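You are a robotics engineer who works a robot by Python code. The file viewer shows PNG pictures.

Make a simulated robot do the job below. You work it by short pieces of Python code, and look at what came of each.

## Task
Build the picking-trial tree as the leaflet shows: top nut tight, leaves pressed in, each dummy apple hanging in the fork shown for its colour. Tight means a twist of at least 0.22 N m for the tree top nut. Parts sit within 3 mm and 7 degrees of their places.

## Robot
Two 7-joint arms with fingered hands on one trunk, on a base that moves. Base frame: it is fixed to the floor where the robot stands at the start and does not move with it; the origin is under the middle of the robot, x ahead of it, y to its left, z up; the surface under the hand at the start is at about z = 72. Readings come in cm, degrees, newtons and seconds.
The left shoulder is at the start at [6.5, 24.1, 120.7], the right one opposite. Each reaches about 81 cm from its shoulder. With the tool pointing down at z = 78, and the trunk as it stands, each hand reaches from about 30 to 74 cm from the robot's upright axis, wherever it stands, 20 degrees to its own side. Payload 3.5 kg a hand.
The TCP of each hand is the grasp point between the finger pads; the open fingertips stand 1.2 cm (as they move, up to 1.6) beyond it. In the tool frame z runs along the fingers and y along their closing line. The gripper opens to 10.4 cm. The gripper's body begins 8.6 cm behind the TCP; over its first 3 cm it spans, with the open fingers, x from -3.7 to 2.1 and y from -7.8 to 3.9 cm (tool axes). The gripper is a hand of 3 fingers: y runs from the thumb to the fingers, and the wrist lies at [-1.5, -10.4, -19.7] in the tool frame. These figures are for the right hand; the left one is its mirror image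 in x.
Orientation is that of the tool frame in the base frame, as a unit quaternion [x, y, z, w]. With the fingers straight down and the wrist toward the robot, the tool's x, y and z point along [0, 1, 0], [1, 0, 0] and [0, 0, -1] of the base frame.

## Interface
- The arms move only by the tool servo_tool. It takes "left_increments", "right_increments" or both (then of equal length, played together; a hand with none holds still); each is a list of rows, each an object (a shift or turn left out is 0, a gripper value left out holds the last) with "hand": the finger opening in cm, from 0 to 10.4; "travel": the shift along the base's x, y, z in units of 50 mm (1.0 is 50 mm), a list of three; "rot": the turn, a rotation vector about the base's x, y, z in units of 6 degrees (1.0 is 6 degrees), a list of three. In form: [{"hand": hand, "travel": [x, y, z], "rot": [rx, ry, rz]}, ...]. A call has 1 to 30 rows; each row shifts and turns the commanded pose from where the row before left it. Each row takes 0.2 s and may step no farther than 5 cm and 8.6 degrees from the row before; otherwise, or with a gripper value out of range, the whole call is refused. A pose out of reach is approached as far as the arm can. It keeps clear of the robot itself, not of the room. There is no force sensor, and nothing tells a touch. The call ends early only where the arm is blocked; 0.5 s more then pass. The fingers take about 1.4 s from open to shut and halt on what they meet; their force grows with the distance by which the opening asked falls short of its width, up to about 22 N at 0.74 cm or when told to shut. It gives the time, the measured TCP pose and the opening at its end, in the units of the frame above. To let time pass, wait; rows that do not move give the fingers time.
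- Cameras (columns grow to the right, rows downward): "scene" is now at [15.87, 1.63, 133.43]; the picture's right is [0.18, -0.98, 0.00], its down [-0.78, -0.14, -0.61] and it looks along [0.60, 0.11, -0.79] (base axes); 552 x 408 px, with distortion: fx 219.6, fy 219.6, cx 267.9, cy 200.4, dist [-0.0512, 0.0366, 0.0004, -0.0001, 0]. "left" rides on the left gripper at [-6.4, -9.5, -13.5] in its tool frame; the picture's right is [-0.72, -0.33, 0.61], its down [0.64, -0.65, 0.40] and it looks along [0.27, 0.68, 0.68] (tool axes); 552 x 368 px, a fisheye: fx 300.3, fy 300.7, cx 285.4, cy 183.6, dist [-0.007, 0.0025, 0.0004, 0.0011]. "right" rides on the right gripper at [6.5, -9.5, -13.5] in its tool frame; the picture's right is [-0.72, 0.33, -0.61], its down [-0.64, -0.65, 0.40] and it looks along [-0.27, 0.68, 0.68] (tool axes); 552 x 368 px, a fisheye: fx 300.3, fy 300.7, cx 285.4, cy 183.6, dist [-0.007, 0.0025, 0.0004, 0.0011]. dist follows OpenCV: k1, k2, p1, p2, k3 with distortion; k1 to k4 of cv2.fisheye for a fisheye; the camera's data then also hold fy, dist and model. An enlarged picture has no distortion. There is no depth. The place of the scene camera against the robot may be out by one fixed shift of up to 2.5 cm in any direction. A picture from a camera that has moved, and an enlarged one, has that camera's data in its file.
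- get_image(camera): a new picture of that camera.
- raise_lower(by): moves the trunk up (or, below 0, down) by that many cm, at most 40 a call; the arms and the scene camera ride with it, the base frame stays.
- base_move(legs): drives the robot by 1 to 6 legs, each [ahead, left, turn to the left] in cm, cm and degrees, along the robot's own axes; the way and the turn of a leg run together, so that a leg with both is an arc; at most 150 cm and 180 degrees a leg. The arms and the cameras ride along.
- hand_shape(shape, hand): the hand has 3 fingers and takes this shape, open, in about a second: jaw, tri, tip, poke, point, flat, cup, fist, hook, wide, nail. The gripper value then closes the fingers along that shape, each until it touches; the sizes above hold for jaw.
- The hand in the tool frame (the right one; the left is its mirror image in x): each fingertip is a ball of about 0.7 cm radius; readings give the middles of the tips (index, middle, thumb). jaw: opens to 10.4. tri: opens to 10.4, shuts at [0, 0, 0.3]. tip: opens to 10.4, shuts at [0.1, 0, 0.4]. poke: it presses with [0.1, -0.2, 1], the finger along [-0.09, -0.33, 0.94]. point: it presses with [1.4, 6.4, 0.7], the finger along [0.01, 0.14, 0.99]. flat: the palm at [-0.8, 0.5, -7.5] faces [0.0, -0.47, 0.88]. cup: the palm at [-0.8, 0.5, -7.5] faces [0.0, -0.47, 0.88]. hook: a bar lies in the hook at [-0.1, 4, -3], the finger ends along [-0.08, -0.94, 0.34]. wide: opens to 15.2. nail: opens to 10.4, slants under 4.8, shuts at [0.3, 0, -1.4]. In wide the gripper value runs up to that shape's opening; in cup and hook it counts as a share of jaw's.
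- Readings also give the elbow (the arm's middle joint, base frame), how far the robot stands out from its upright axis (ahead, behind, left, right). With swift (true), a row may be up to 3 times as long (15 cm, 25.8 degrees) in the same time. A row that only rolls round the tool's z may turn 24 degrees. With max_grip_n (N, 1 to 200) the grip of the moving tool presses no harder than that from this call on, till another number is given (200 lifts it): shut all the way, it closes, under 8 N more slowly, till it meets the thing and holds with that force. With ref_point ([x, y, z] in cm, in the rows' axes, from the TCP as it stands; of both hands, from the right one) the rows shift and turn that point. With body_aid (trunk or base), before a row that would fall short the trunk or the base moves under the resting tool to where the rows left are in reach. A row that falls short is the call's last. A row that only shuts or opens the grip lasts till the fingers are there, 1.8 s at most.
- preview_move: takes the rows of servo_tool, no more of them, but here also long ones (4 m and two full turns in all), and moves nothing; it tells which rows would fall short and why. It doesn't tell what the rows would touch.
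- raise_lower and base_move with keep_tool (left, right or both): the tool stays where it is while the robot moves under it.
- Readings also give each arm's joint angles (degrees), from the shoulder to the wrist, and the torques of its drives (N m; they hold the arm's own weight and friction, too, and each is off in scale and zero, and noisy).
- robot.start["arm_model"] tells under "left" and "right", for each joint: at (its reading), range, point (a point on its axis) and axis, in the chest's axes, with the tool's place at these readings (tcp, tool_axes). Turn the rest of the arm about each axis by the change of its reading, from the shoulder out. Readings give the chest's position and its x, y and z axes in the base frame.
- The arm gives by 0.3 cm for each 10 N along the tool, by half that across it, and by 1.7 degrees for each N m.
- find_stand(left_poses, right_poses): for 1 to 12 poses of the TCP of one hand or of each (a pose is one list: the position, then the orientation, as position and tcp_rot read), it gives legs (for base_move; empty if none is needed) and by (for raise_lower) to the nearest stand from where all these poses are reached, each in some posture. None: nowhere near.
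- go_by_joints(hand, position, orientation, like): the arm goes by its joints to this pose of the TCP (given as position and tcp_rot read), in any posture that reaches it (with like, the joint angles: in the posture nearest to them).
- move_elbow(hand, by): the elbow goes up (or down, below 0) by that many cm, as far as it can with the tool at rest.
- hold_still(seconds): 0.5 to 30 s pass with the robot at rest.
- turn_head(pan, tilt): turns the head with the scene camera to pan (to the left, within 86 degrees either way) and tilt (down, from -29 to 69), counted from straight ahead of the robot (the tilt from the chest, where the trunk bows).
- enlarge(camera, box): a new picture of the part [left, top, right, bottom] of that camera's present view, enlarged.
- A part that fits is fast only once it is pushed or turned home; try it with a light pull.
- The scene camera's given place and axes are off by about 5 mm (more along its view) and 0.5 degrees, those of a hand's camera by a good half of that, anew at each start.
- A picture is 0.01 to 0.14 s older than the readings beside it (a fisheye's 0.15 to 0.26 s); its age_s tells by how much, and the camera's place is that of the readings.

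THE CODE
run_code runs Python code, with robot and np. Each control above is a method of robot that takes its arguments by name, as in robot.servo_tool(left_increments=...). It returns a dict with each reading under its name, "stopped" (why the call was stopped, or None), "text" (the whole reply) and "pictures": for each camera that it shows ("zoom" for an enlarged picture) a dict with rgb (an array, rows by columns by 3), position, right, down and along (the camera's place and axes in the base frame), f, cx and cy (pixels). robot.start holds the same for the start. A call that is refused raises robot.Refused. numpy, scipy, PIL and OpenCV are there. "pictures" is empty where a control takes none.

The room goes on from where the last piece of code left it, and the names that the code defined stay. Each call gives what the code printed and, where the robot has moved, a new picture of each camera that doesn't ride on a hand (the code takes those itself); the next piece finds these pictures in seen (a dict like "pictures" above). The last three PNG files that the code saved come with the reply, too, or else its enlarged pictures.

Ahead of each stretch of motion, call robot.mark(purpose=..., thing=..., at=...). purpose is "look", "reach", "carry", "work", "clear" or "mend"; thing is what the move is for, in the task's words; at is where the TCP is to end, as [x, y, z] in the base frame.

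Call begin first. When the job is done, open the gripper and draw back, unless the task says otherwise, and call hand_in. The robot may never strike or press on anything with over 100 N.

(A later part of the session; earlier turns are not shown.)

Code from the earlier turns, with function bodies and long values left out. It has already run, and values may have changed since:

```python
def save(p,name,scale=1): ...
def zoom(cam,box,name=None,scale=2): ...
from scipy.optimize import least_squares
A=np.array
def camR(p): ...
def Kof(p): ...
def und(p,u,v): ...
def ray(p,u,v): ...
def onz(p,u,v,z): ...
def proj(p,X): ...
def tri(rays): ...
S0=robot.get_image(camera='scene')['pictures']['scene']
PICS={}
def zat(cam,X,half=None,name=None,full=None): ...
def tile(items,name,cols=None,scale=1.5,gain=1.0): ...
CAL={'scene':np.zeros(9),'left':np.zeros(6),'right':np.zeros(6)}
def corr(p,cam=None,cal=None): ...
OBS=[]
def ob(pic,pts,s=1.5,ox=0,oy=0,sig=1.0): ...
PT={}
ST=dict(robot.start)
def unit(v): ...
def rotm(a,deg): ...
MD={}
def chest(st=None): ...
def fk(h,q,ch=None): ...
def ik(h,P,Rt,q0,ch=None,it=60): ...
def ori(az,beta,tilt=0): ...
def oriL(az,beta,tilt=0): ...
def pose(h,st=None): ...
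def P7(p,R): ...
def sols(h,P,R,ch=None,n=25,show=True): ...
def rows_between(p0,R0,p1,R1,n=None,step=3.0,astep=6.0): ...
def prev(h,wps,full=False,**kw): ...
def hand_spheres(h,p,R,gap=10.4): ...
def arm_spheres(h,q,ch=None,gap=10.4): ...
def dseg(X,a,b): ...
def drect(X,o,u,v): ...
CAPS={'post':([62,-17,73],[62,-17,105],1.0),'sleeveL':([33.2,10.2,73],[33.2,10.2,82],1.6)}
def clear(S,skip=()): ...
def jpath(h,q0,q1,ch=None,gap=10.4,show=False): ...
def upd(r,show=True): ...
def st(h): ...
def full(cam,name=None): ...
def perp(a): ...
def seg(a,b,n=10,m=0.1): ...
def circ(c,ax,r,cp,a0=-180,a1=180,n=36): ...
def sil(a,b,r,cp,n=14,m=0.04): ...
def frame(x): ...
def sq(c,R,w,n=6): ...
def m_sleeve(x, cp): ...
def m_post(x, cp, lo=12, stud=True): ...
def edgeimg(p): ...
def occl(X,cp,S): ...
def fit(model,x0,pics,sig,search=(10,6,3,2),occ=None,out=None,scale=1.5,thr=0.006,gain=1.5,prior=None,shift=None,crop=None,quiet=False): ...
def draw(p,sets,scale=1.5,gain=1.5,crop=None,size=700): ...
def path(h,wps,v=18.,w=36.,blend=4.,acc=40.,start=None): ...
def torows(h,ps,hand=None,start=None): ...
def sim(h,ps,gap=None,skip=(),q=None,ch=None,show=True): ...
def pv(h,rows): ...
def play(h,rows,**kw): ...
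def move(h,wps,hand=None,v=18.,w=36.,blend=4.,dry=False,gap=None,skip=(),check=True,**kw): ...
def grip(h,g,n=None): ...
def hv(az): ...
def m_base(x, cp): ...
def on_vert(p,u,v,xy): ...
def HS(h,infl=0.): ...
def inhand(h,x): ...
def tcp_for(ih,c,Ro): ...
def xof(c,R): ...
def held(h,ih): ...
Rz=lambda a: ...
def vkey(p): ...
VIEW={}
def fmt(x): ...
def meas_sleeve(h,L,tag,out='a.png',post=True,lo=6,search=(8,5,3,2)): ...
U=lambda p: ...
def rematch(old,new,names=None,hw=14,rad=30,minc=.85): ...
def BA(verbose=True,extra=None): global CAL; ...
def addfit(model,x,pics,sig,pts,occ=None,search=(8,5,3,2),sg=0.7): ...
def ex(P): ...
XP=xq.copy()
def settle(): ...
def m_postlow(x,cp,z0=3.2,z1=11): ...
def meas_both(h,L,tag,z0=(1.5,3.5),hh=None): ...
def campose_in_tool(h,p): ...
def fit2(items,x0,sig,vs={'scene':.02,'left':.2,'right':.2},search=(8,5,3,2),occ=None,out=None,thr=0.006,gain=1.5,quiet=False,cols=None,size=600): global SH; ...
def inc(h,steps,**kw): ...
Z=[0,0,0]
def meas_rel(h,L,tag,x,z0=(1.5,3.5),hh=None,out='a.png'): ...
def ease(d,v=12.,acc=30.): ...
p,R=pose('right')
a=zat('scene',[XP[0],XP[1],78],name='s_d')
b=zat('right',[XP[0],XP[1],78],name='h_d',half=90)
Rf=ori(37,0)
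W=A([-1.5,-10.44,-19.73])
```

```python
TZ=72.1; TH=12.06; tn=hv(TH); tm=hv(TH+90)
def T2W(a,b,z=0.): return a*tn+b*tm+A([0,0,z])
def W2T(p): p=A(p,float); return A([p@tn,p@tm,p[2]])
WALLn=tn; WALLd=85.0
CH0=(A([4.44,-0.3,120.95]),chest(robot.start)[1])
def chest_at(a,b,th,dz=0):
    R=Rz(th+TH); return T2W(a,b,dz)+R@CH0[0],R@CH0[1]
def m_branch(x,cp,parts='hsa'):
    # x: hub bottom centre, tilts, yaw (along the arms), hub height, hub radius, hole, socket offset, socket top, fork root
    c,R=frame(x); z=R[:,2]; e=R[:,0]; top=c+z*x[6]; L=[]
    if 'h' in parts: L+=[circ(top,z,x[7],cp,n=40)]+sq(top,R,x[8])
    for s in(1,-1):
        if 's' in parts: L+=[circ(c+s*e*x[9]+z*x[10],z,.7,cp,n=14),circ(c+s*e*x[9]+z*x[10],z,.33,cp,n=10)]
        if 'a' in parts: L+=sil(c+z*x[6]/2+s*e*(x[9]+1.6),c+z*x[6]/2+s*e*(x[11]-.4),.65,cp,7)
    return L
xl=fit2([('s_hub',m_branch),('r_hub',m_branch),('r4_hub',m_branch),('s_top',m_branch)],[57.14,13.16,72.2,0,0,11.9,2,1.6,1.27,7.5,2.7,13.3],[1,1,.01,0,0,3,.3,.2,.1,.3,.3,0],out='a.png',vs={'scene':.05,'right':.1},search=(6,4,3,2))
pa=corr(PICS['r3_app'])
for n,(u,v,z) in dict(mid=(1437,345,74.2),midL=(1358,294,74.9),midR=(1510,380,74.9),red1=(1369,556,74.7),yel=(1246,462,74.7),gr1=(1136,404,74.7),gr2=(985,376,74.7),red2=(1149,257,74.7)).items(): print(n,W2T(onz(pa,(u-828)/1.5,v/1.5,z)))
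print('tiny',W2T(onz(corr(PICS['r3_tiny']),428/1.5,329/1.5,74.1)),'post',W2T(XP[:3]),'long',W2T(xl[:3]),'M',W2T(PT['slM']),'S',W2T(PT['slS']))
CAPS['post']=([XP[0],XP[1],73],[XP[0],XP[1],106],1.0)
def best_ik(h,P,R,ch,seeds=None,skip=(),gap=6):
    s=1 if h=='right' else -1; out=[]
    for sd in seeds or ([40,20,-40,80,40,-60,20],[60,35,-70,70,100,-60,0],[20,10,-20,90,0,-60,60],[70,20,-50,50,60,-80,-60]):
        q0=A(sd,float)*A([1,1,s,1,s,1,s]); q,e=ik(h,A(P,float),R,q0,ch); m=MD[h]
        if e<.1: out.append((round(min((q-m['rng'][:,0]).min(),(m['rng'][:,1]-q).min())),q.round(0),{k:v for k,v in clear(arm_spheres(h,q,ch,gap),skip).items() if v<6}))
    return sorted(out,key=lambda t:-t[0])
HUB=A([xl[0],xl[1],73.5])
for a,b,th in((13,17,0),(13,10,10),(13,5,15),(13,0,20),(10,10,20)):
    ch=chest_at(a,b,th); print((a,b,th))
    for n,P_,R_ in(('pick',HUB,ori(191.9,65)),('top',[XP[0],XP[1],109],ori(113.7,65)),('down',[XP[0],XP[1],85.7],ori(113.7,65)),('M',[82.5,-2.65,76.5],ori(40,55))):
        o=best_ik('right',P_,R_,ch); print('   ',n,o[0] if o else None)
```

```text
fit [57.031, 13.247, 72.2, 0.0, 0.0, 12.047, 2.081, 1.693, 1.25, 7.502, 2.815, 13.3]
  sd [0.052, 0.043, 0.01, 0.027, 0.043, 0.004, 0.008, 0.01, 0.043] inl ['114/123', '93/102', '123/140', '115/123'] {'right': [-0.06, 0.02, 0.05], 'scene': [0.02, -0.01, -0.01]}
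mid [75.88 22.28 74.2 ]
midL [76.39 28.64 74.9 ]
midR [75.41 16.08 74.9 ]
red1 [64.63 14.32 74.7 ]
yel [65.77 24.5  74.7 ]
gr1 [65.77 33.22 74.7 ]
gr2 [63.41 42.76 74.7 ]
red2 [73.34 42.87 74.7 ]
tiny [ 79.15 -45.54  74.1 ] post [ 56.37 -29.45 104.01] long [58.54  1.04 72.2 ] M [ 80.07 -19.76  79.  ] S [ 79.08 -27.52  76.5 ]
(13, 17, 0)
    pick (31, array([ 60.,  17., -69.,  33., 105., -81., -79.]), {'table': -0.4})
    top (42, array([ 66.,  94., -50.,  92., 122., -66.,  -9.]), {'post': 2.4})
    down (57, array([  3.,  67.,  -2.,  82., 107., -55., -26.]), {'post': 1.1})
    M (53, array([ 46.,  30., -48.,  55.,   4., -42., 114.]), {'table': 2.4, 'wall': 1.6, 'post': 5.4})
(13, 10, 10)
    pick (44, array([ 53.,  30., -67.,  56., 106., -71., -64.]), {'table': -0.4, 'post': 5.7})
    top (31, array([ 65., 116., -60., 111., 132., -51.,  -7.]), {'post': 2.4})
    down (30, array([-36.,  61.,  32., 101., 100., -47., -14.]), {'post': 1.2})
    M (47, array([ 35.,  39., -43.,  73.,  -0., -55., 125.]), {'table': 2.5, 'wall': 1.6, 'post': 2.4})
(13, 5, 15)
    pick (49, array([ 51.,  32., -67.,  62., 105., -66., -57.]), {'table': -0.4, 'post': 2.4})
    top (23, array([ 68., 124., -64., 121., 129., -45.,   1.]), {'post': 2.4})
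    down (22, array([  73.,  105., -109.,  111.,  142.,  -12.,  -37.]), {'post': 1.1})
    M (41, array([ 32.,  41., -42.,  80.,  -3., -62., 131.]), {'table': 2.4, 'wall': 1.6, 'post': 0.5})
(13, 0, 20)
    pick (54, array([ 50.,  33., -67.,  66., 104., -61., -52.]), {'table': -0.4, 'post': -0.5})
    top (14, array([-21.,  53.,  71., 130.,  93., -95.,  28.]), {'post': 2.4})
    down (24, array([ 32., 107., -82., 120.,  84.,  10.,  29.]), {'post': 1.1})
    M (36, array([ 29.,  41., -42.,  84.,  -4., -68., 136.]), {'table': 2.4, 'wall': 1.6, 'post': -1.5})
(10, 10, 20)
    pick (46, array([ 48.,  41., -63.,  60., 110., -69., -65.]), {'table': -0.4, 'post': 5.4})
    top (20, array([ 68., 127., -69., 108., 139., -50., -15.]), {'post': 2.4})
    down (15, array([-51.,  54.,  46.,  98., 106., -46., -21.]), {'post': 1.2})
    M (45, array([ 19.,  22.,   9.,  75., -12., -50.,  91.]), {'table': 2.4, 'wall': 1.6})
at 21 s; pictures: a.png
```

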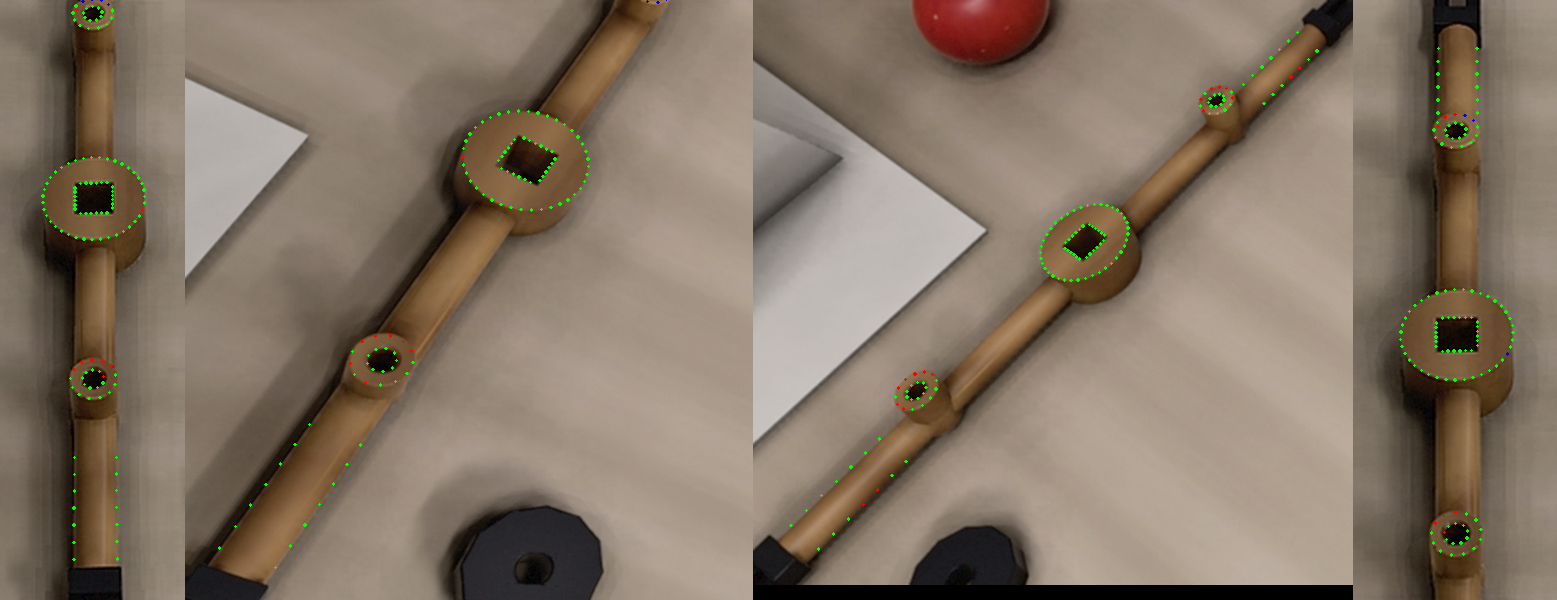

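```python
Sc=corr(S0,'scene')
print('foot L',W2T(onz(Sc,175,330,3)),W2T(onz(Sc,150,322,3)),'foot R',W2T(onz(Sc,355,323,3)))
def on_plane(p,u,v,n,d): o,r=ray(p,u,v); return o+r*(d-o@n)/(r@n)
print('corner',[W2T(on_plane(pa,(u-828)/1.5,v/1.5,tn,85.5)) for u,v in((860,5),(1050,255))])
def base_sim(legs_to,qs,gaps={'left':10.4,'right':10.4},skip=(),dz=0):
    x0,y0,h0=ST['robot x, y, heading']; c,C=chest(); loc=Rz(-h0)@(c-[x0,y0,0]); Cl=Rz(-h0)@C; out={}
    for h,q in qs.items():
        best={}
        for t in np.linspace(0,1,15):
            x,y,hd=A([x0,y0,h0])*(1-t)+A(legs_to)*t
            cl=clear(arm_spheres(h,q,(A([x,y,dz*t])+Rz(hd)@loc,Rz(hd)@Cl),gaps[h]),skip)
            for k in cl: best[k]=min(best.get(k,99),cl[k])
        ch=(A([x,y,dz])+Rz(hd)@loc,Rz(hd)@Cl)
        print(h,{k:v for k,v in best.items() if v<12},'tcp end (table)',W2T(fk(h,q,ch)[0]),'elbow',W2T(fk(h,q,ch)[2][3]))
def goal(a,b,th): p=T2W(a,b); return [p[0],p[1],th+TH]
p,R=pose('right'); p=p-[0,0,.5]
wr=[(p-hv(113.7)*6+[0,0,3],R),([53,-26,92],ori(125,58)),([43,-22,99],ori(150,65))]
q,_,_=sim('right',path('right',wr),gap=6)
pl,Rl=pose('left'); wl=[([41,33,111],Rl)]
ql,_,_=sim('left',path('left',wl))
base_sim(goal(13,16,3),{'right':q,'left':ql})
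print(pv('right',torows('right',path('right',wr))),pv('left',torows('left',path('left',wl))))
```

```text
foot L [32.42 46.16  3.  ] [36.51 60.27  3.  ] foot R [ 32.6  -48.44   3.  ]
corner [array([ 85.5 , 103.07,  68.5 ]), array([ 85.5 , 104.03,  39.58])]
sim err 11.49 margin 0 q [  87.   15.  -54.    2.  100. -114.  -64.] {'post': 1.6}
sim err 0.12 margin 0 q [  48.   64.   -7.  134.   70. -106.   43.] {'leaflet': 3.6}
right {'wall': 2.8, 'post': -2.9} tcp end (table) [65.17 -5.52 97.61] elbow [ 50.56 -11.85 116.86]
left {'leaflet': 10.8} tcp end (table) [ 52.24  50.9  111.  ] elbow [ 27.79  67.77 112.4 ]
right hand would fall short: row 2, 3 (row 2: the arm is stretched; short by 0.8 cm and 0.0 degrees; another posture of the arm reaches the last pose; with body_aid the robot looks for a place from which the rows are in reach) every row is in reach
at 21 s; pictures: scene
```

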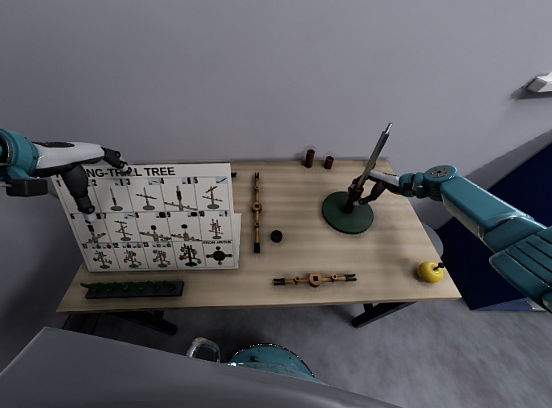

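```python
wr=[(p-R[:,2]*6.5,R),([52,-23,92],ori(113,56)),([41,-21,98],ori(118,62))]
q,_,_=sim('right',path('right',wr),gap=6)
wl=[([41,30,110],Rl)]
ql,_,_=sim('left',path('left',wl))
base_sim(goal(13,16,3),{'right':q,'left':ql})
print(pv('right',torows('right',path('right',wr))),pv('left',torows('left',path('left',wl))))
print(goal(13,16,3))
```

```text
sim err 0.01 margin 21 q [ 67.  77. -69. 123.  96. -43.  19.] {'post': 0.8}
sim err 0.19 margin 0 q [  52.   59.  -13.  137.   66. -110.   48.] {'leaflet': 3.5}
right {'leaflet': 8.0, 'post': 6.8} tcp end (table) [55.06 -3.03 97.99] elbow [ 30.82 -36.15 116.89]
left {'leaflet': 9.8} tcp end (table) [ 52.39  47.91 110.  ] elbow [ 30.31  66.36 111.2 ]
every row is in reach every row is in reach
[np.float64(9.370107171360797), np.float64(18.3630360125229), 15.06]
at 21 s; pictures: scene
```

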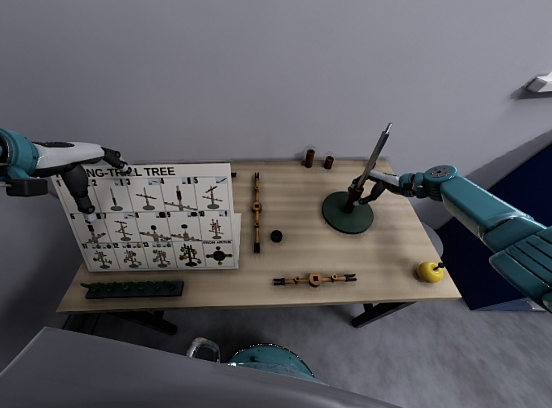

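```python
def both(wr=None,wl=None,hr=None,hl=None,v=20,blend=5,delay={},**kw):
    rr=torows('right',path('right',wr,v,blend=blend),hr) if wr else []; rl=torows('left',path('left',wl,v,blend=blend),hl) if wl else []
    rr=[{} for _ in range(delay.get('right',0))]+rr; rl=[{} for _ in range(delay.get('left',0))]+rl
    n=max(len(rr),len(rl)); z=lambda rows:[r or dict(travel=[0,0,0]) for r in rows+[{}]*(n-len(rows))]; rr,rl=z(rr),z(rl)
    for i in range(0,n,30):
        r=upd(robot.servo_tool(right_increments=rr[i:i+30],left_increments=rl[i:i+30],**kw))
        if r.get('stopped'): break
    st('right');st('left'); return r
def leg(g):
    x0,y0,h0=ST['robot x, y, heading']; d=(Rz(-h0)@A([g[0]-x0,g[1]-y0,0]))[:2]; th=np.radians(g[2]-h0)
    if abs(th)>1e-4: d=np.linalg.solve(A([[np.sin(th),-(1-np.cos(th))],[1-np.cos(th),np.sin(th)]])/th,d)
    return [float(d[0]),float(d[1]),float(np.degrees(th))]
def drive(a,b,th,**kw):
    g=goal(a,b,th); r=upd(robot.base_move(legs=[leg(g)],**kw)); x=ST['robot x, y, heading']
    print('base',x,'goal',fmt(g),'table',W2T([x[0],x[1],0])[:2],round(x[2]-TH,1),'chest',ST['chest position'],'t',ST['t']); return r
def mark(p,t,at): robot.mark(purpose=p,thing=t,at=[float(round(x,1)) for x in at])
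inc('right',[([0,0,-.55],Z,2)])
mark('clear','long trunk sleeve',[41,-21,98])
grip('right',6)
both(wr,wl)
mark('reach','long branch',HUB)
drive(13,16,3)
st('right');st('left')
```

```text
right at [ 61.2  -17.01  79.65] gap 2.22 tq [13.99, 2.05, 1.66, 1.79, 0.17, 0.26, -0.02]
gap 5.88 [[0.55, 3.72, 0.41], [-1.06, 3.68, 0.44], [-0.03, -3.82, 0.25]] p [ 61.27 -17.04  79.65]
right p [ 40.97 -21.18  98.04] z [-0.22  0.41 -0.88] y [0.88 0.47 0.  ] gap 5.88 q [ 68.  78. -71. 123.  96. -43.  19.] elbow [ 15. -53. 117.] t 26.2
left p [ 40.99  29.75 110.03] z [ 0.  0. -1.] y [1. 0. 0.] gap 10.38 q [  56.   65.  -19.  137.   69. -104.   51.] elbow [ 18.  51. 114.] t 26.2
base [9.59, 18.3, 15.1] goal [9.37, 18.36, 15.06] table [13.2  15.89] 3.0 chest [13.63, 19.15, 120.98] t 28.3
right p [54.44  8.24 97.92] z [-0.32  0.34 -0.88] y [ 0.73  0.69 -0.  ] gap 5.88 q [ 68.  77. -71. 123.  96. -43.  19.] elbow [ 38. -29. 117.] t 28.3
left p [ 40.97  57.54 110.32] z [ 0.  0. -1.] y [0.96 0.26 0.  ] gap 10.38 q [  56.   65.  -19.  137.   69. -104.   51.] elbow [ 14.  72. 113.] t 28.3
at 28 s; pictures: scene
```

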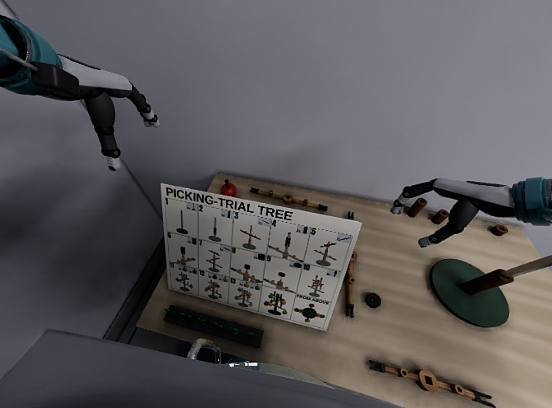

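```python
mark('look','long branch',pose('right')[0])
upd(robot.turn_head(pan=-48,tilt=38)); settle()
def zat(cam,X,half=None,name=None):
    f=corr(full(cam)); u,v=proj(f,X)[0]; W=552;H=408 if cam=='scene' else 368
    hw=half or 46; hh=hw*H/W if cam=='scene' else hw*.8
    u=np.clip(u,hw,W-hw); v=np.clip(v,hh,H-hh)
    p=robot.enlarge(camera=cam,box=[float(u-hw),float(v-hh),float(u+hw),float(v+hh)])['pictures']['zoom']; p['cam']=cam
    if cam=='scene': p['heading']=ST['robot x, y, heading'][2]
    if name: PICS[name]=p
    return p
a=zat('scene',[52,10,73],name='s5_hub');b=zat('right',[54,12,73],name='r5_hub',half=75)
tile([a,b],'a.png',gain=1.4)
c=zat('scene',XP[:3],name='s5_post');d=zat('left',T2W(68,33,76),name='l5_app',half=110)
tile([c,d],'b.png',gain=1.4)
tile([full('left'),full('right')],'c.png',gain=1.3)
```

```text
at 30 s; pictures: scene, a.png, b.png, c.png
```

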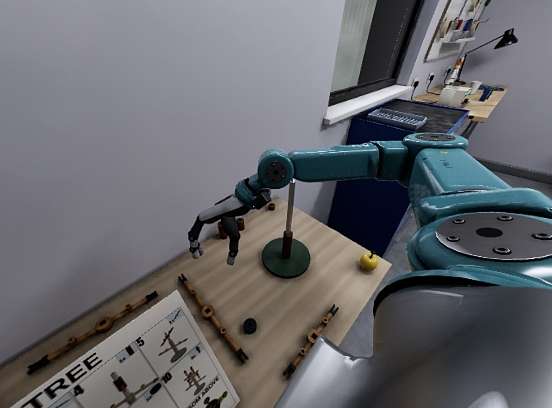

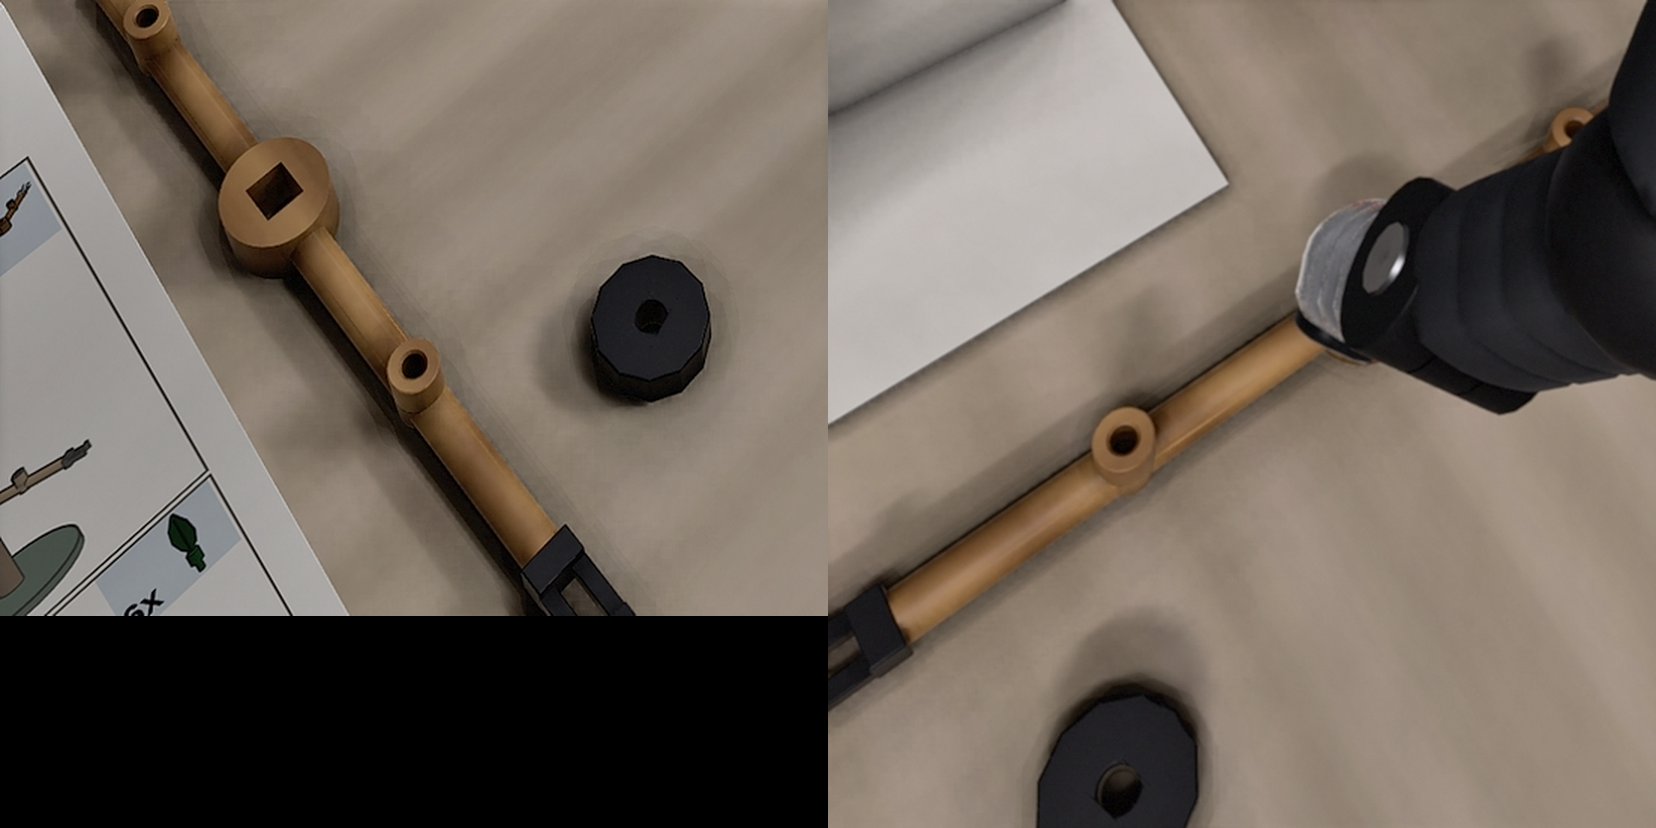

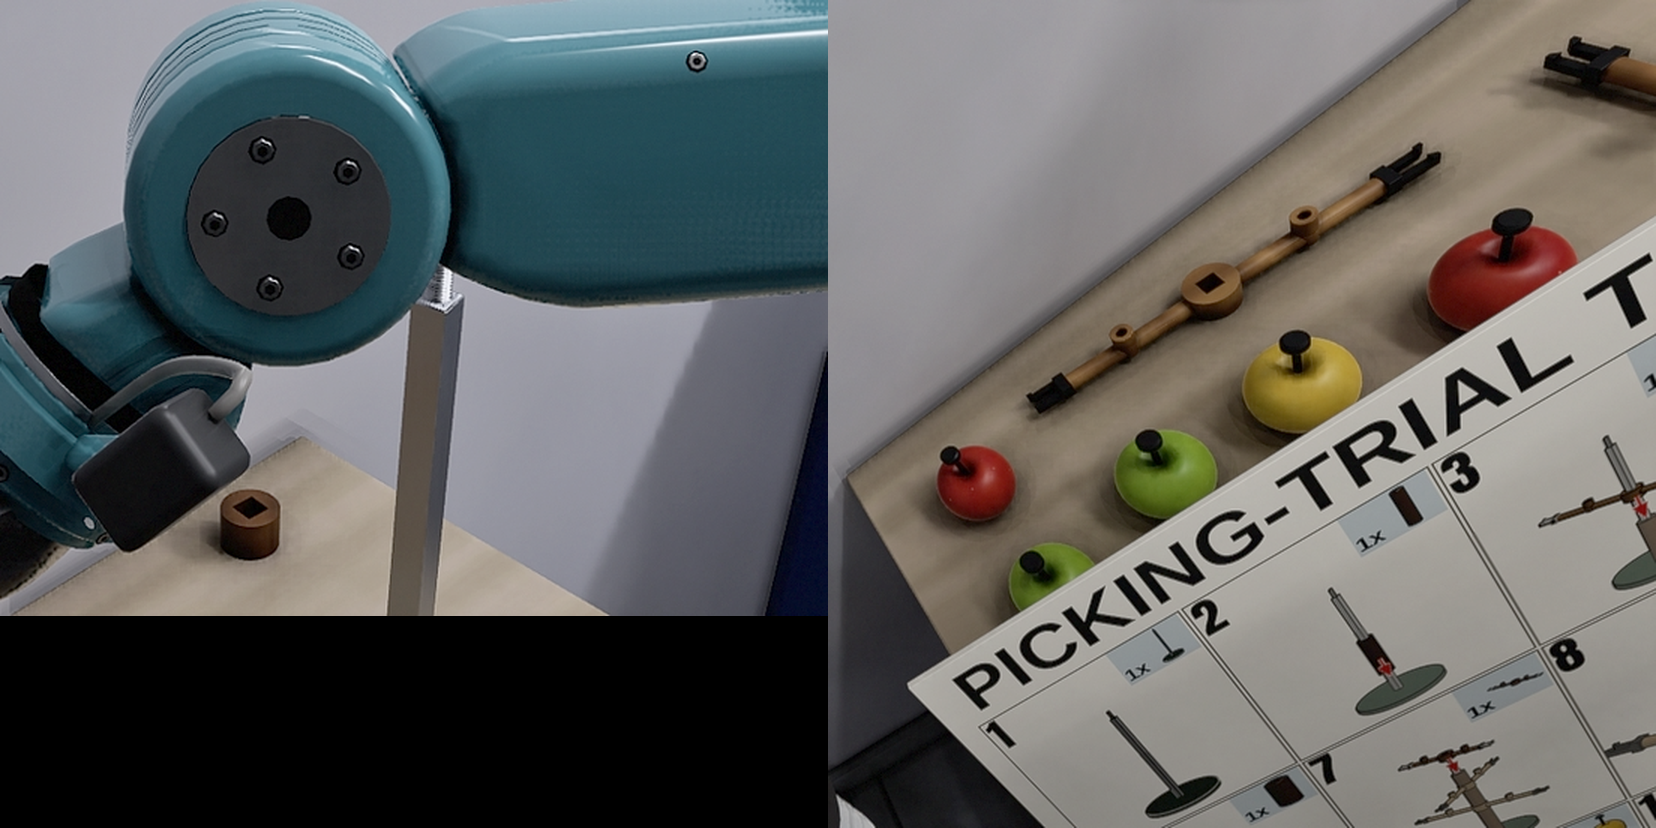

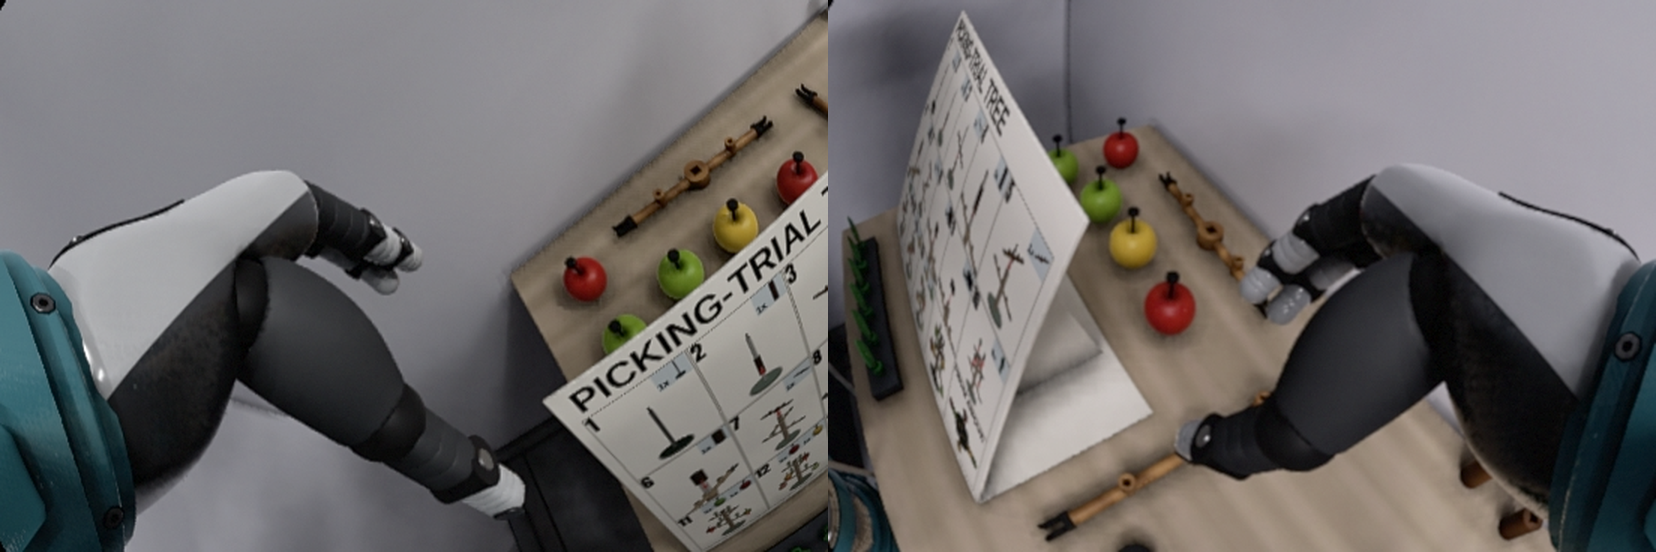

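```python
ob('s5_hub',dict(hTL=(246,190),hTR=(281,162),hBR=(303,190),hBL=(268,220),sock=(414,365),sock2=(147,17),nut=(651,316),fkR=(565,524),fkL=(523,571),g5=(28,158),g10=(210,474),g10b=(240,538)))
ob('r5_hub',dict(foot=(1228,184),sock=(1123,440),nut=(1119,790),fkL=(880,586)),ox=828)
ob('s5_post',dict(tiny=(251,507)));ob('r3_tiny',dict(tiny=(428,328)))
ob('l5_app',dict(aR1=(1513,218),aY=(1295,340),aG1=(1149,439),aG2=(1032,560),aR2=(950,455),mid=(1210,283),midL=(1121,333),midR=(1303,215),lfTL=(909,684)),ox=828)
ob('r3_app',dict(aR1=(1324,486),aY=(1199,393),aG1=(1084,334),aG2=(929,306),aR2=(1103,190),mid=(1437,345),midL=(1358,294),midR=(1510,380)),ox=828)
a=zat('right',T2W(67,27,77),name='r5_app',half=62);b=zat('scene',T2W(75.8,22,74),name='s5_mid',half=60)
tile([a,b],'a.png',gain=1.4)
c=zat('scene',T2W(35,-14.8,74),name='s5_top');d=zat('scene',[XP[0],XP[1],80],name='s5_base');tile([c,d],'b.png',gain=1.4)
```

```text
at 30 s; pictures: a.png, b.png
```

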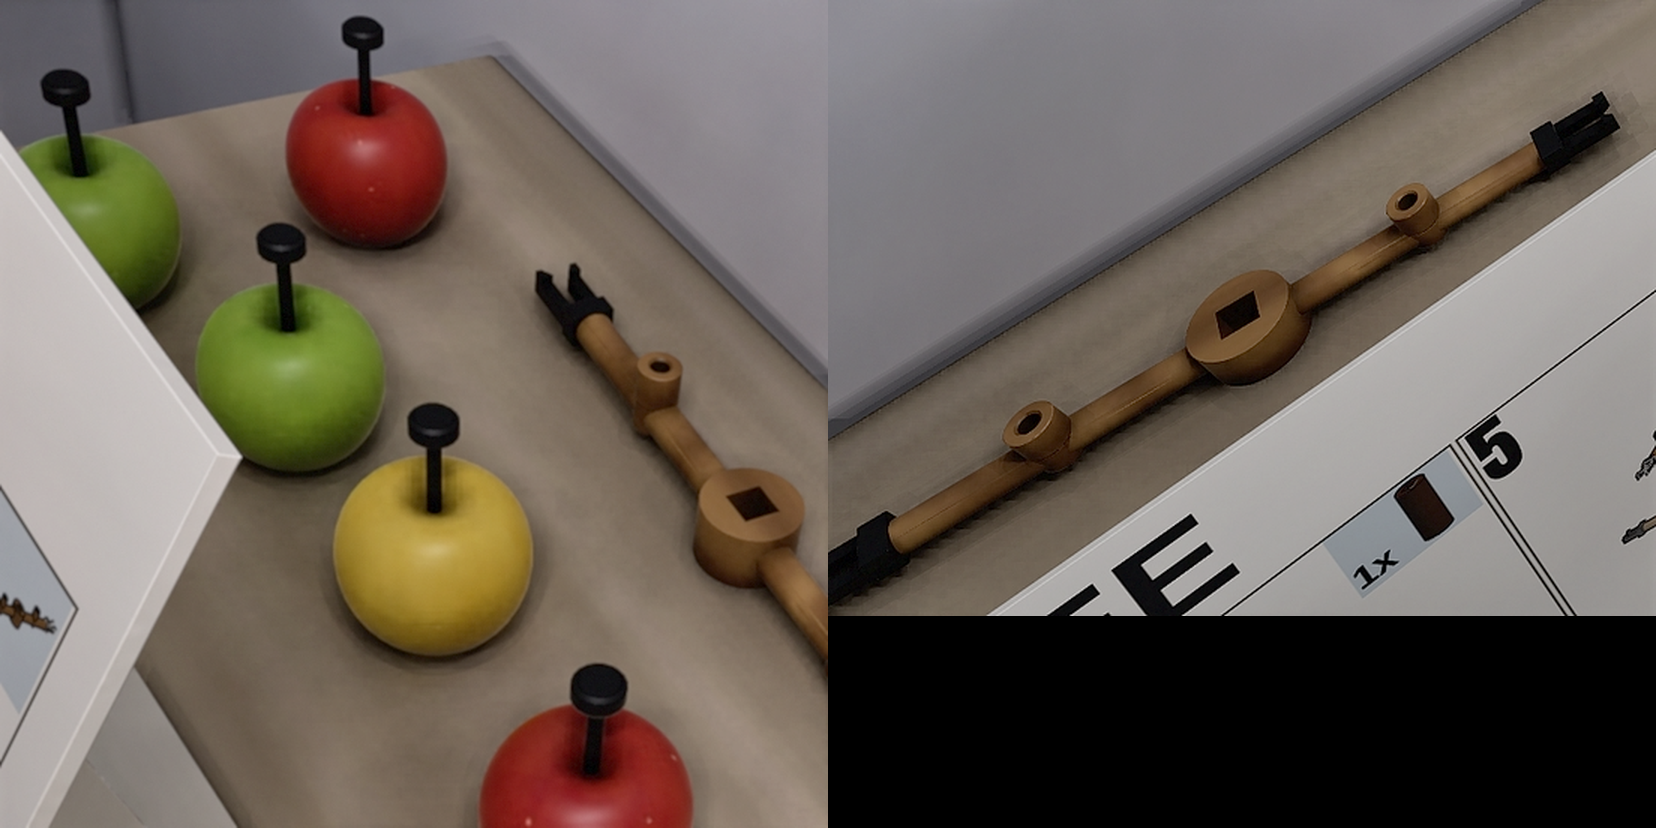

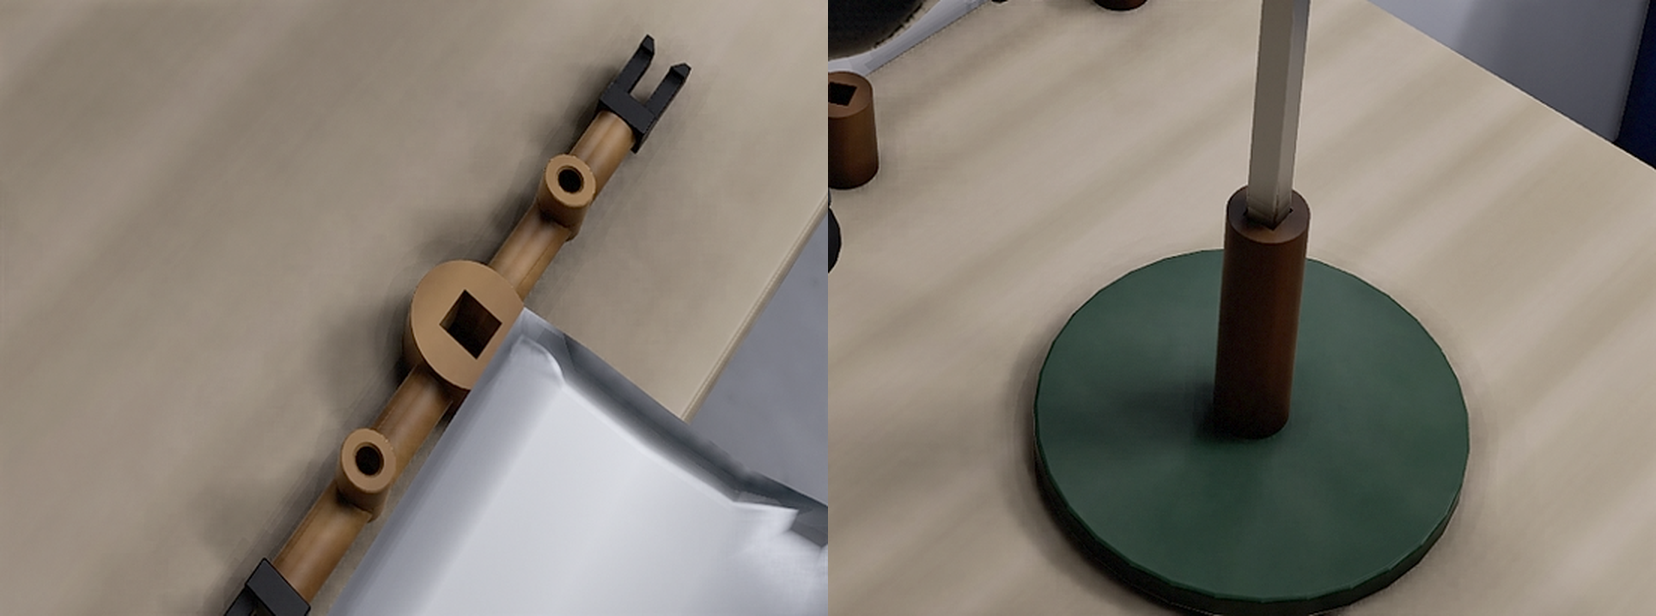

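```python
ob('r5_app',dict(aR1=(599,684),aY=(433,420),aG1=(281,238),aG2=(66,83),aR2=(362,28),mid=(751,503),midL=(659,366),lfTR=(217,456),g5=(77,608)))
ob('s5_mid',dict(mid=(1238,315),midL=(1029,423),midR=(1409,201)),ox=828)
ob('s5_base',dict(slS=(842,95)),ox=828,sig=2)
def BA(verbose=True,extra=None):
    global CAL
    names=sorted({o[1] for o in OBS if len({vkey(PICS[q[0]]) for q in OBS if q[1]==o[1]})>1})
    obs=[o for o in OBS if o[1] in names]; pics=sorted({o[0] for o in obs}); vk=sorted({vkey(PICS[k]) for k in pics}); nv=len(vk)
    vi={k:vk.index(vkey(PICS[k])) for k in pics}; stale={vi[k] for k in pics if PICS[k].get('stale')}
    X0=[tri([ray(corr(PICS[o[0]]),o[2],o[3]) for o in obs if o[1]==n])[0] for n in names]
    sg=np.r_[[.4]*3,.4,.4,.7,1.2,1.2,1.2,[.25]*3,[.22]*3,[.25]*3,[.22]*3,np.ravel([[.4]*3+[.3]*3 if i in stale else [.08]*3+[.09]*3 for i in range(nv)])]; n0=len(sg)
    by={k:[o for o in obs if o[0]==k] for k in pics}; idx={k:[names.index(o[1]) for o in by[k]] for k in pics}
    def unpack(x): return {'scene':x[:9],'left':x[9:15],'right':x[15:21]},x[21:n0].reshape(-1,6),x[n0:].reshape(-1,3)
    def f(x,det=False):
        cal,V,P=unpack(x); r=[]
        for k in pics:
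            cam=PICS[k]['cam']; cc=cal[cam].copy(); cc[:6]+=V[vi[k]]; c=corr(PICS[k],cal={cam:cc})
            e=proj(c,P[idx[k]])-A([o[2:4] for o in by[k]]); r.append(e if det else e/A([o[4] for o in by[k]])[:,None])
        r=np.vstack(r)
        if det: return r
        r=r.ravel(); r=np.sign(r)*np.sqrt(2*4*(np.sqrt(1+r*r/4)-1))
        return np.r_[r,x[:n0]/sg,extra(dict(zip(names,P))) if extra else []]
    s=least_squares(f,np.r_[CAL['scene'],CAL['left'],CAL['right'],np.zeros(6*nv),np.ravel(X0)],max_nfev=12)
    CAL,V,P=unpack(s.x); P=dict(zip(names,P)); PT.update(P); VIEW.update(zip(vk,V))
    sd=np.sqrt(np.diag(np.linalg.inv(s.jac.T@s.jac)))
    if verbose:
        for k,(i,j) in dict(scene=(0,9),left=(9,15),right=(15,21)).items(): print(k,CAL[k],'+-',sd[i:j])
        e=f(s.x,True); print('rms',np.sqrt((e**2).mean()),'view rms',np.sqrt((V[[i for i in range(nv) if i not in stale]]**2).mean(0)).round(3))
        for o,ee in zip([o for k in pics for o in by[k]],e):
            if np.hypot(*ee)>2.5: print('  big',o[0],o[1],ee)
    return P
P=BA(extra=ex)
for k in('foot','sock','sock2','nut','slM','slS','tiny','mid','midL','midR','aR1','aY','aG1','aG2','aR2','lfTR','p158'): print(k,P[k],W2T(P[k]))
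def m_branch(x,cp,parts='hsa'):
    c,R=frame(x); z=R[:,2]; e=R[:,0]; top=c+z*x[6]; L=[]
    if 'h' in parts: L+=[circ(top,z,x[7],cp,n=40)]+sq(top,R,x[8])
    if 'b' in parts: L+=[circ(c,z,x[7],cp,-75,75,16)]
    for s in(1,-1):
        if 's' in parts: L+=[circ(c+s*e*x[9]+z*x[10],z,.74,cp,n=14),circ(c+s*e*x[9]+z*x[10],z,.345,cp,n=10)]
        if 'a' in parts: L+=sil(c+z*x[6]/2+s*e*(x[9]+1.6),c+z*x[6]/2+s*e*(x[11]-.4),.65,cp,7)
    return L
hc=(P['sock']+P['sock2'])/2
xl=fit2([('s5_hub',lambda x,cp:m_branch(x,cp,'hsab')),('r_hub',lambda x,cp:m_branch(x,cp,'hsab')),('r4_hub',lambda x,cp:m_branch(x,cp,'hsab')),('s_top',m_branch)],[hc[0],hc[1],hc[2]-2.75,0,0,12,2,1.7,1.26,7.5,2.75,13.3],[1,1,.5,0,0,3,.3,.2,.1,.3,.3,0],vs={'scene':.1,'right':.1},search=(6,4,3,2),out='a.png')
```

```text
scene [ 0.25  0.13 -0.14 -0.1   0.43 -0.94 -0.47  0.4  -0.64] +- [0.12 0.13 0.11 0.18 0.32 0.35 0.18 0.2  0.47]
left [-0.12 -0.1   0.15 -0.04  0.12 -0.13] +- [0.17 0.14 0.13 0.16 0.16 0.14]
right [-0.14 -0.43  0.01  0.05  0.07  0.09] +- [0.1  0.11 0.11 0.13 0.14 0.12]
rms 0.49473824326015886 view rms [0.02 0.02 0.02 0.05 0.02 0.03]
foot [54.43 18.05 72.3 ] [57.01  6.28 72.3 ]
sock [49.59 11.57 75.02] [50.92  0.95 75.02]
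sock2 [64.26 14.71 75.01] [65.92  0.96 75.01]
nut [47.64  4.93 73.5 ] [47.62 -5.13 73.5 ]
slM [82.09 -2.64 79.14] [ 79.73 -19.74  79.14]
slS [ 82.69 -10.4   76.66] [ 78.7  -27.45  76.66]
tiny [ 86.37 -27.68  74.38] [ 78.68 -45.12  74.38]
mid [68.91 37.9  74.31] [75.3  22.66 74.31]
midL [68.08 44.09 75.09] [75.79 28.89 75.09]
midR [69.77 31.68 74.99] [74.85 16.4  74.99]
aR1 [59.72 27.6  79.97] [64.17 14.51 79.97]
aY [58.7  37.79 79.93] [65.3  24.7  79.93]
aG1 [56.82 46.46 79.96] [65.27 33.56 79.96]
aG2 [52.56 55.32 79.97] [62.96 43.11 79.97]
aR2 [62.13 57.47 79.96] [72.77 43.22 79.96]
lfTR [50.26 17.13 98.61] [52.73  6.25 98.61]
p158 [ 60.45 -16.78 103.91] [ 55.61 -29.04 103.91]
fit [56.952, 13.193, 72.045, 0.0, 0.0, 12.093, 2.151, 1.697, 1.262, 7.516, 2.897, 13.3]
  sd [0.071, 0.057, 0.125, 0.025, 0.022, 0.005, 0.008, 0.016, 0.023] inl ['128/138', '109/115', '144/156', '120/124'] {'right': [-0.02, 0.0, 0.07], 'scene': [0.02, 0.06, -0.01]}
at 30 s; pictures: a.png
```

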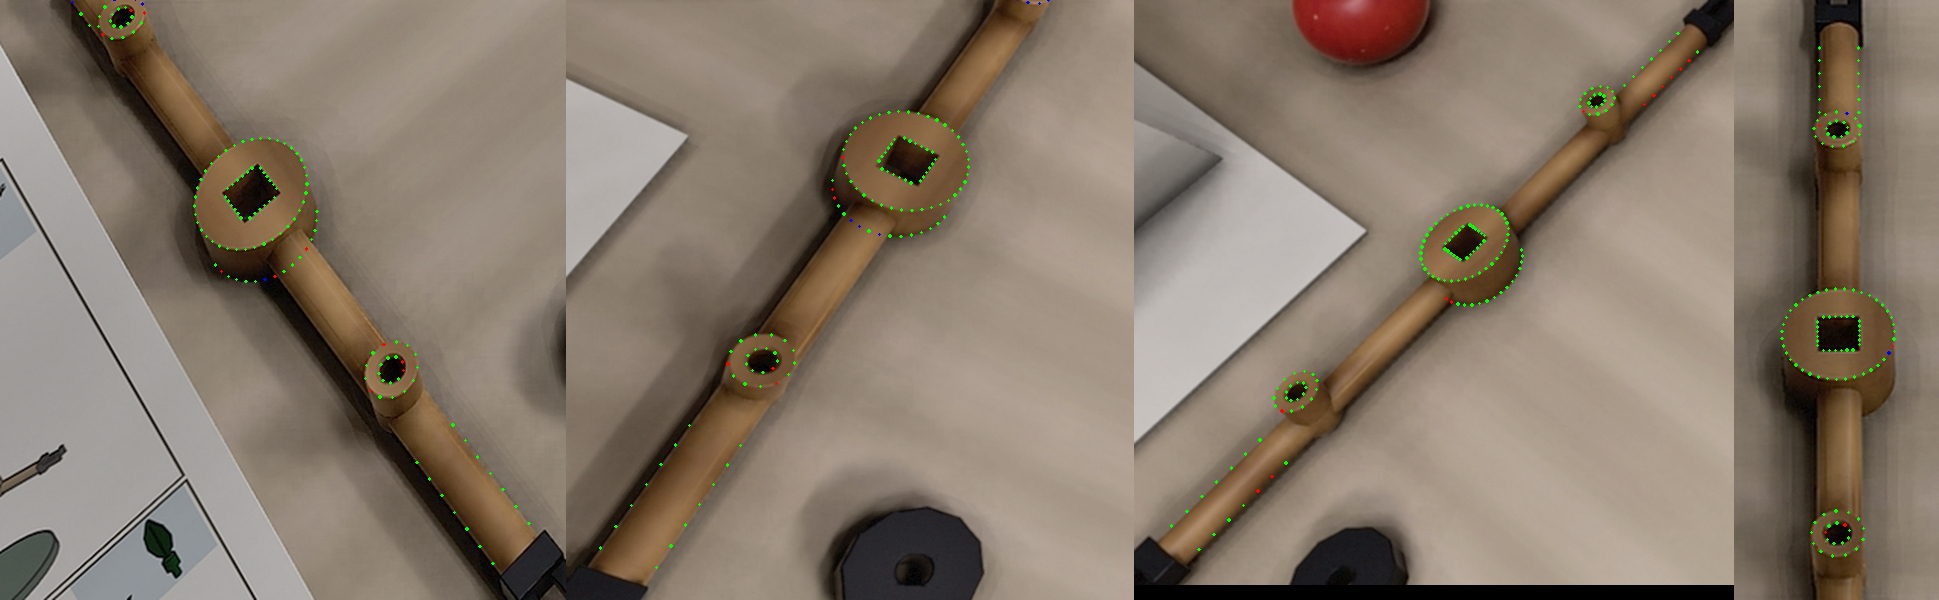

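```python
TZ=72.05
def hand_spheres(h,p,R,gap=10.4):
    s=1 if h=='right' else -1; g=gap/2+.7; L=[]
    for a,b,r in(((.6,g,.35),(.6,max(g,2.9)+.3,-2),.8),((-1.1,g,.4),(-1.3,max(g,2.9)+.3,-2),.8),((.6,max(g,2.9)+.3,-2),(.6,max(g,3.2)+.3,-4.5),1.0),((-1.3,max(g,2.9)+.3,-2),(-1.5,max(g,3.2)+.3,-4.5),1.0),((.6,max(g,3.2)+.3,-4.5),(.6,2.5,-9),1.3),((-1.5,max(g,3.2)+.3,-4.5),(-1.5,2.5,-9),1.3),((0,-g,.2),(0,-max(g,3.5),-4),.9),((0,-max(g,3.5),-4),(0,-4,-10),1.7),((-.8,1,-10),(-.8,-4.5,-11),2.9),((-1.5,-4.5,-12),(-1.5,-7.1,-15.3),3.8),((-1.5,-7.1,-15.3),(-1.5,-10.4,-19.7),4.7),((6.5,-9.5,-13.5),(6.5,-10.5,-14.5),2.3),((6.5,-10,-14),(0,-7,-15),1.5)):
        for t in np.linspace(0,1,4):
            c=A(a)*(1-t)+A(b)*t; c[0]*=s; L.append(np.r_[p+R@c,r])
    return A(L)
def arm_spheres(h,q,ch=None,gap=10.4):
    p,R,pts,_=fk(h,q,ch); L=list(hand_spheres(h,p,R,gap))
    for t in np.linspace(0,1,10): L.append(np.r_[pts[5]*(1-t)+pts[3]*t,4.4+1.2*t]); L.append(np.r_[pts[1]*(1-t)+pts[3]*t,6.0])
    return A(L)
XP[:3]=[61.18,-17.1,103.95]
CAPS['post']=([XP[0],XP[1],73],[XP[0],XP[1],106],1.0)
for k in('aR1','aY','aG1','aG2','aR2'): CAPS[k]=([PT[k][0],PT[k][1],74.6],[PT[k][0],PT[k][1],77.2],2.8)
Rg=ori(192.1,65); G=A([xl[0],xl[1],TZ+1.85])-hv(192.1)*.05
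mark('reach','long branch',G)
move('right',[(G+[1.5,-1,10],ori(180,65)),(G+[0,0,3.5],Rg)],v=16,w=40,gap=5.9); settle()
zat('scene',G,name='s6');zat('right',G,name='r6',half=95)
mb=lambda x,cp:m_branch(x,cp,'hsab')
x=fit2([('s6',mb),('r6',mb)],xl,[1,1,1,0,0,3,0,0,0,0,0,0],occ=HS('right'),out='a.png',vs={'scene':.3,'right':.01},size=800); print('branch - tcp',x[:3]-pose('right')[0])
```

```text
sim err 0.0 margin 23 q [ 62.  30. -76.  54. 113. -76. -68.] {'table': 3.7, 'post': 3.1}
right at [56.91 13.43 77.49] err [-0.09  0.23  0.09] [-0.03  0.33  0.13] gap 5.88 q [ 62.  30. -76.  54. 113. -76. -67.] t 32.8
fit [56.262, 13.106, 73.405, 0.0, 0.0, 11.893, 2.151, 1.697, 1.262, 7.516, 2.897, 13.3]
  sd [0.321, 0.288, 0.365, 0.157] inl ['29/53', '0/0'] {'right': [-0.0, 0.0, 0.0], 'scene': [0.06, 0.01, -0.12]}
branch - tcp [-0.65 -0.3  -4.13]
at 33 s; pictures: scene, a.png
```

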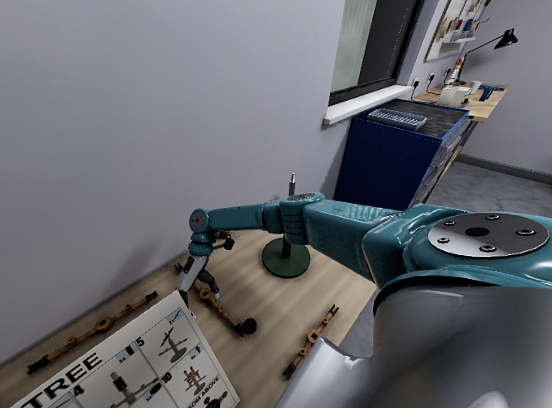

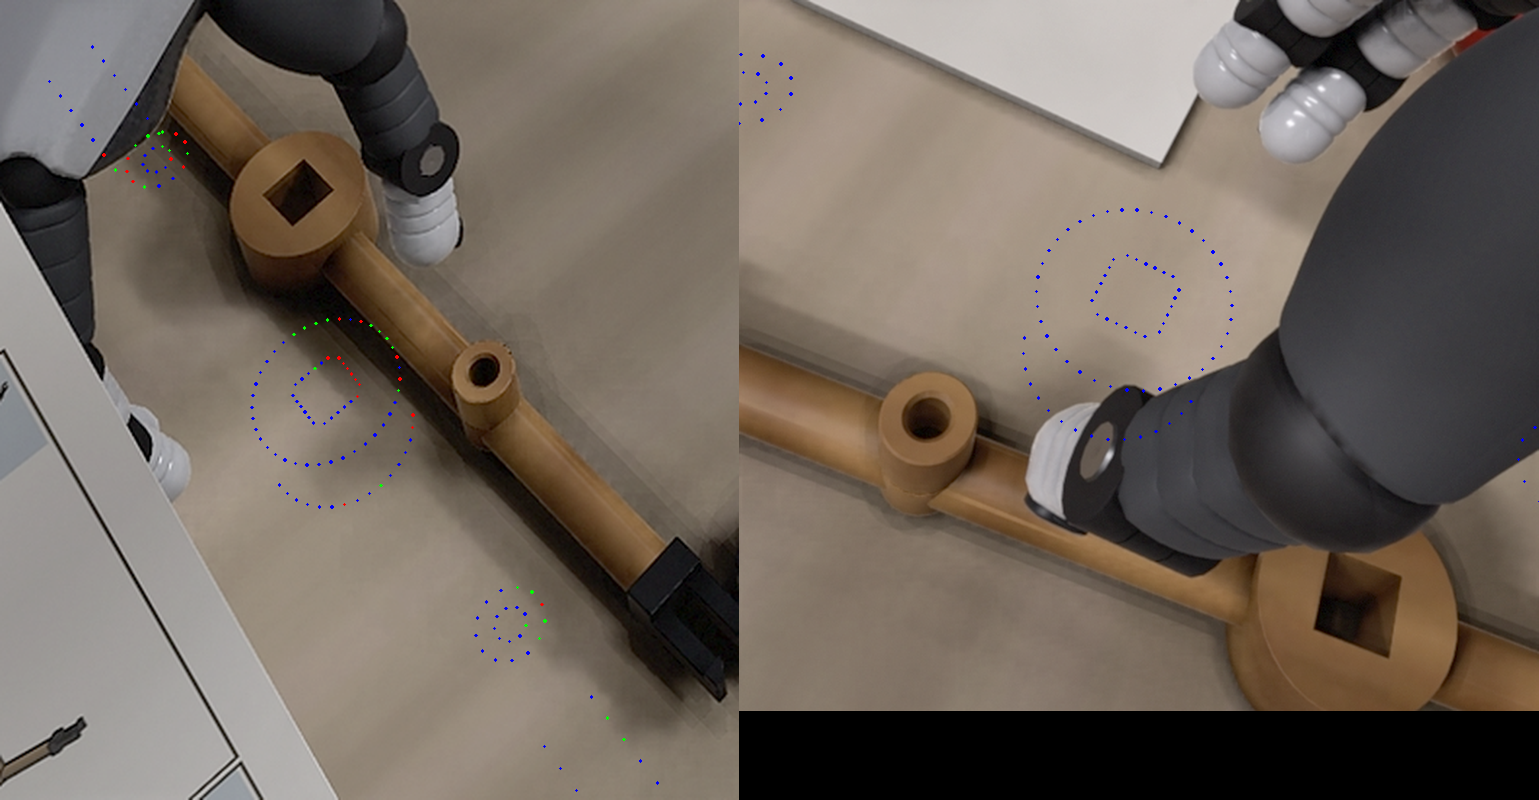

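```python
a=zat('scene',[56,10,73],name='s6',half=62);b=zat('right',[57,9,73],name='r6',half=135)
tile([a,b],'a.png',gain=1.4)
tile([PICS['s5_hub'],zat('scene',[52,10,73])],'b.png',gain=1.4)
print(ST['robot x, y, heading'],ST['chest position'],ST['head pan, tilt'],ST['right_joint torques'])
```

```text
[9.61, 18.33, 15.1] [13.69, 19.11, 121.0] [-48.0, 38.0] [14.11, 2.25, 4.15, 2.25, 0.63, -0.1, 0.02]
at 33 s; pictures: a.png, b.png
```

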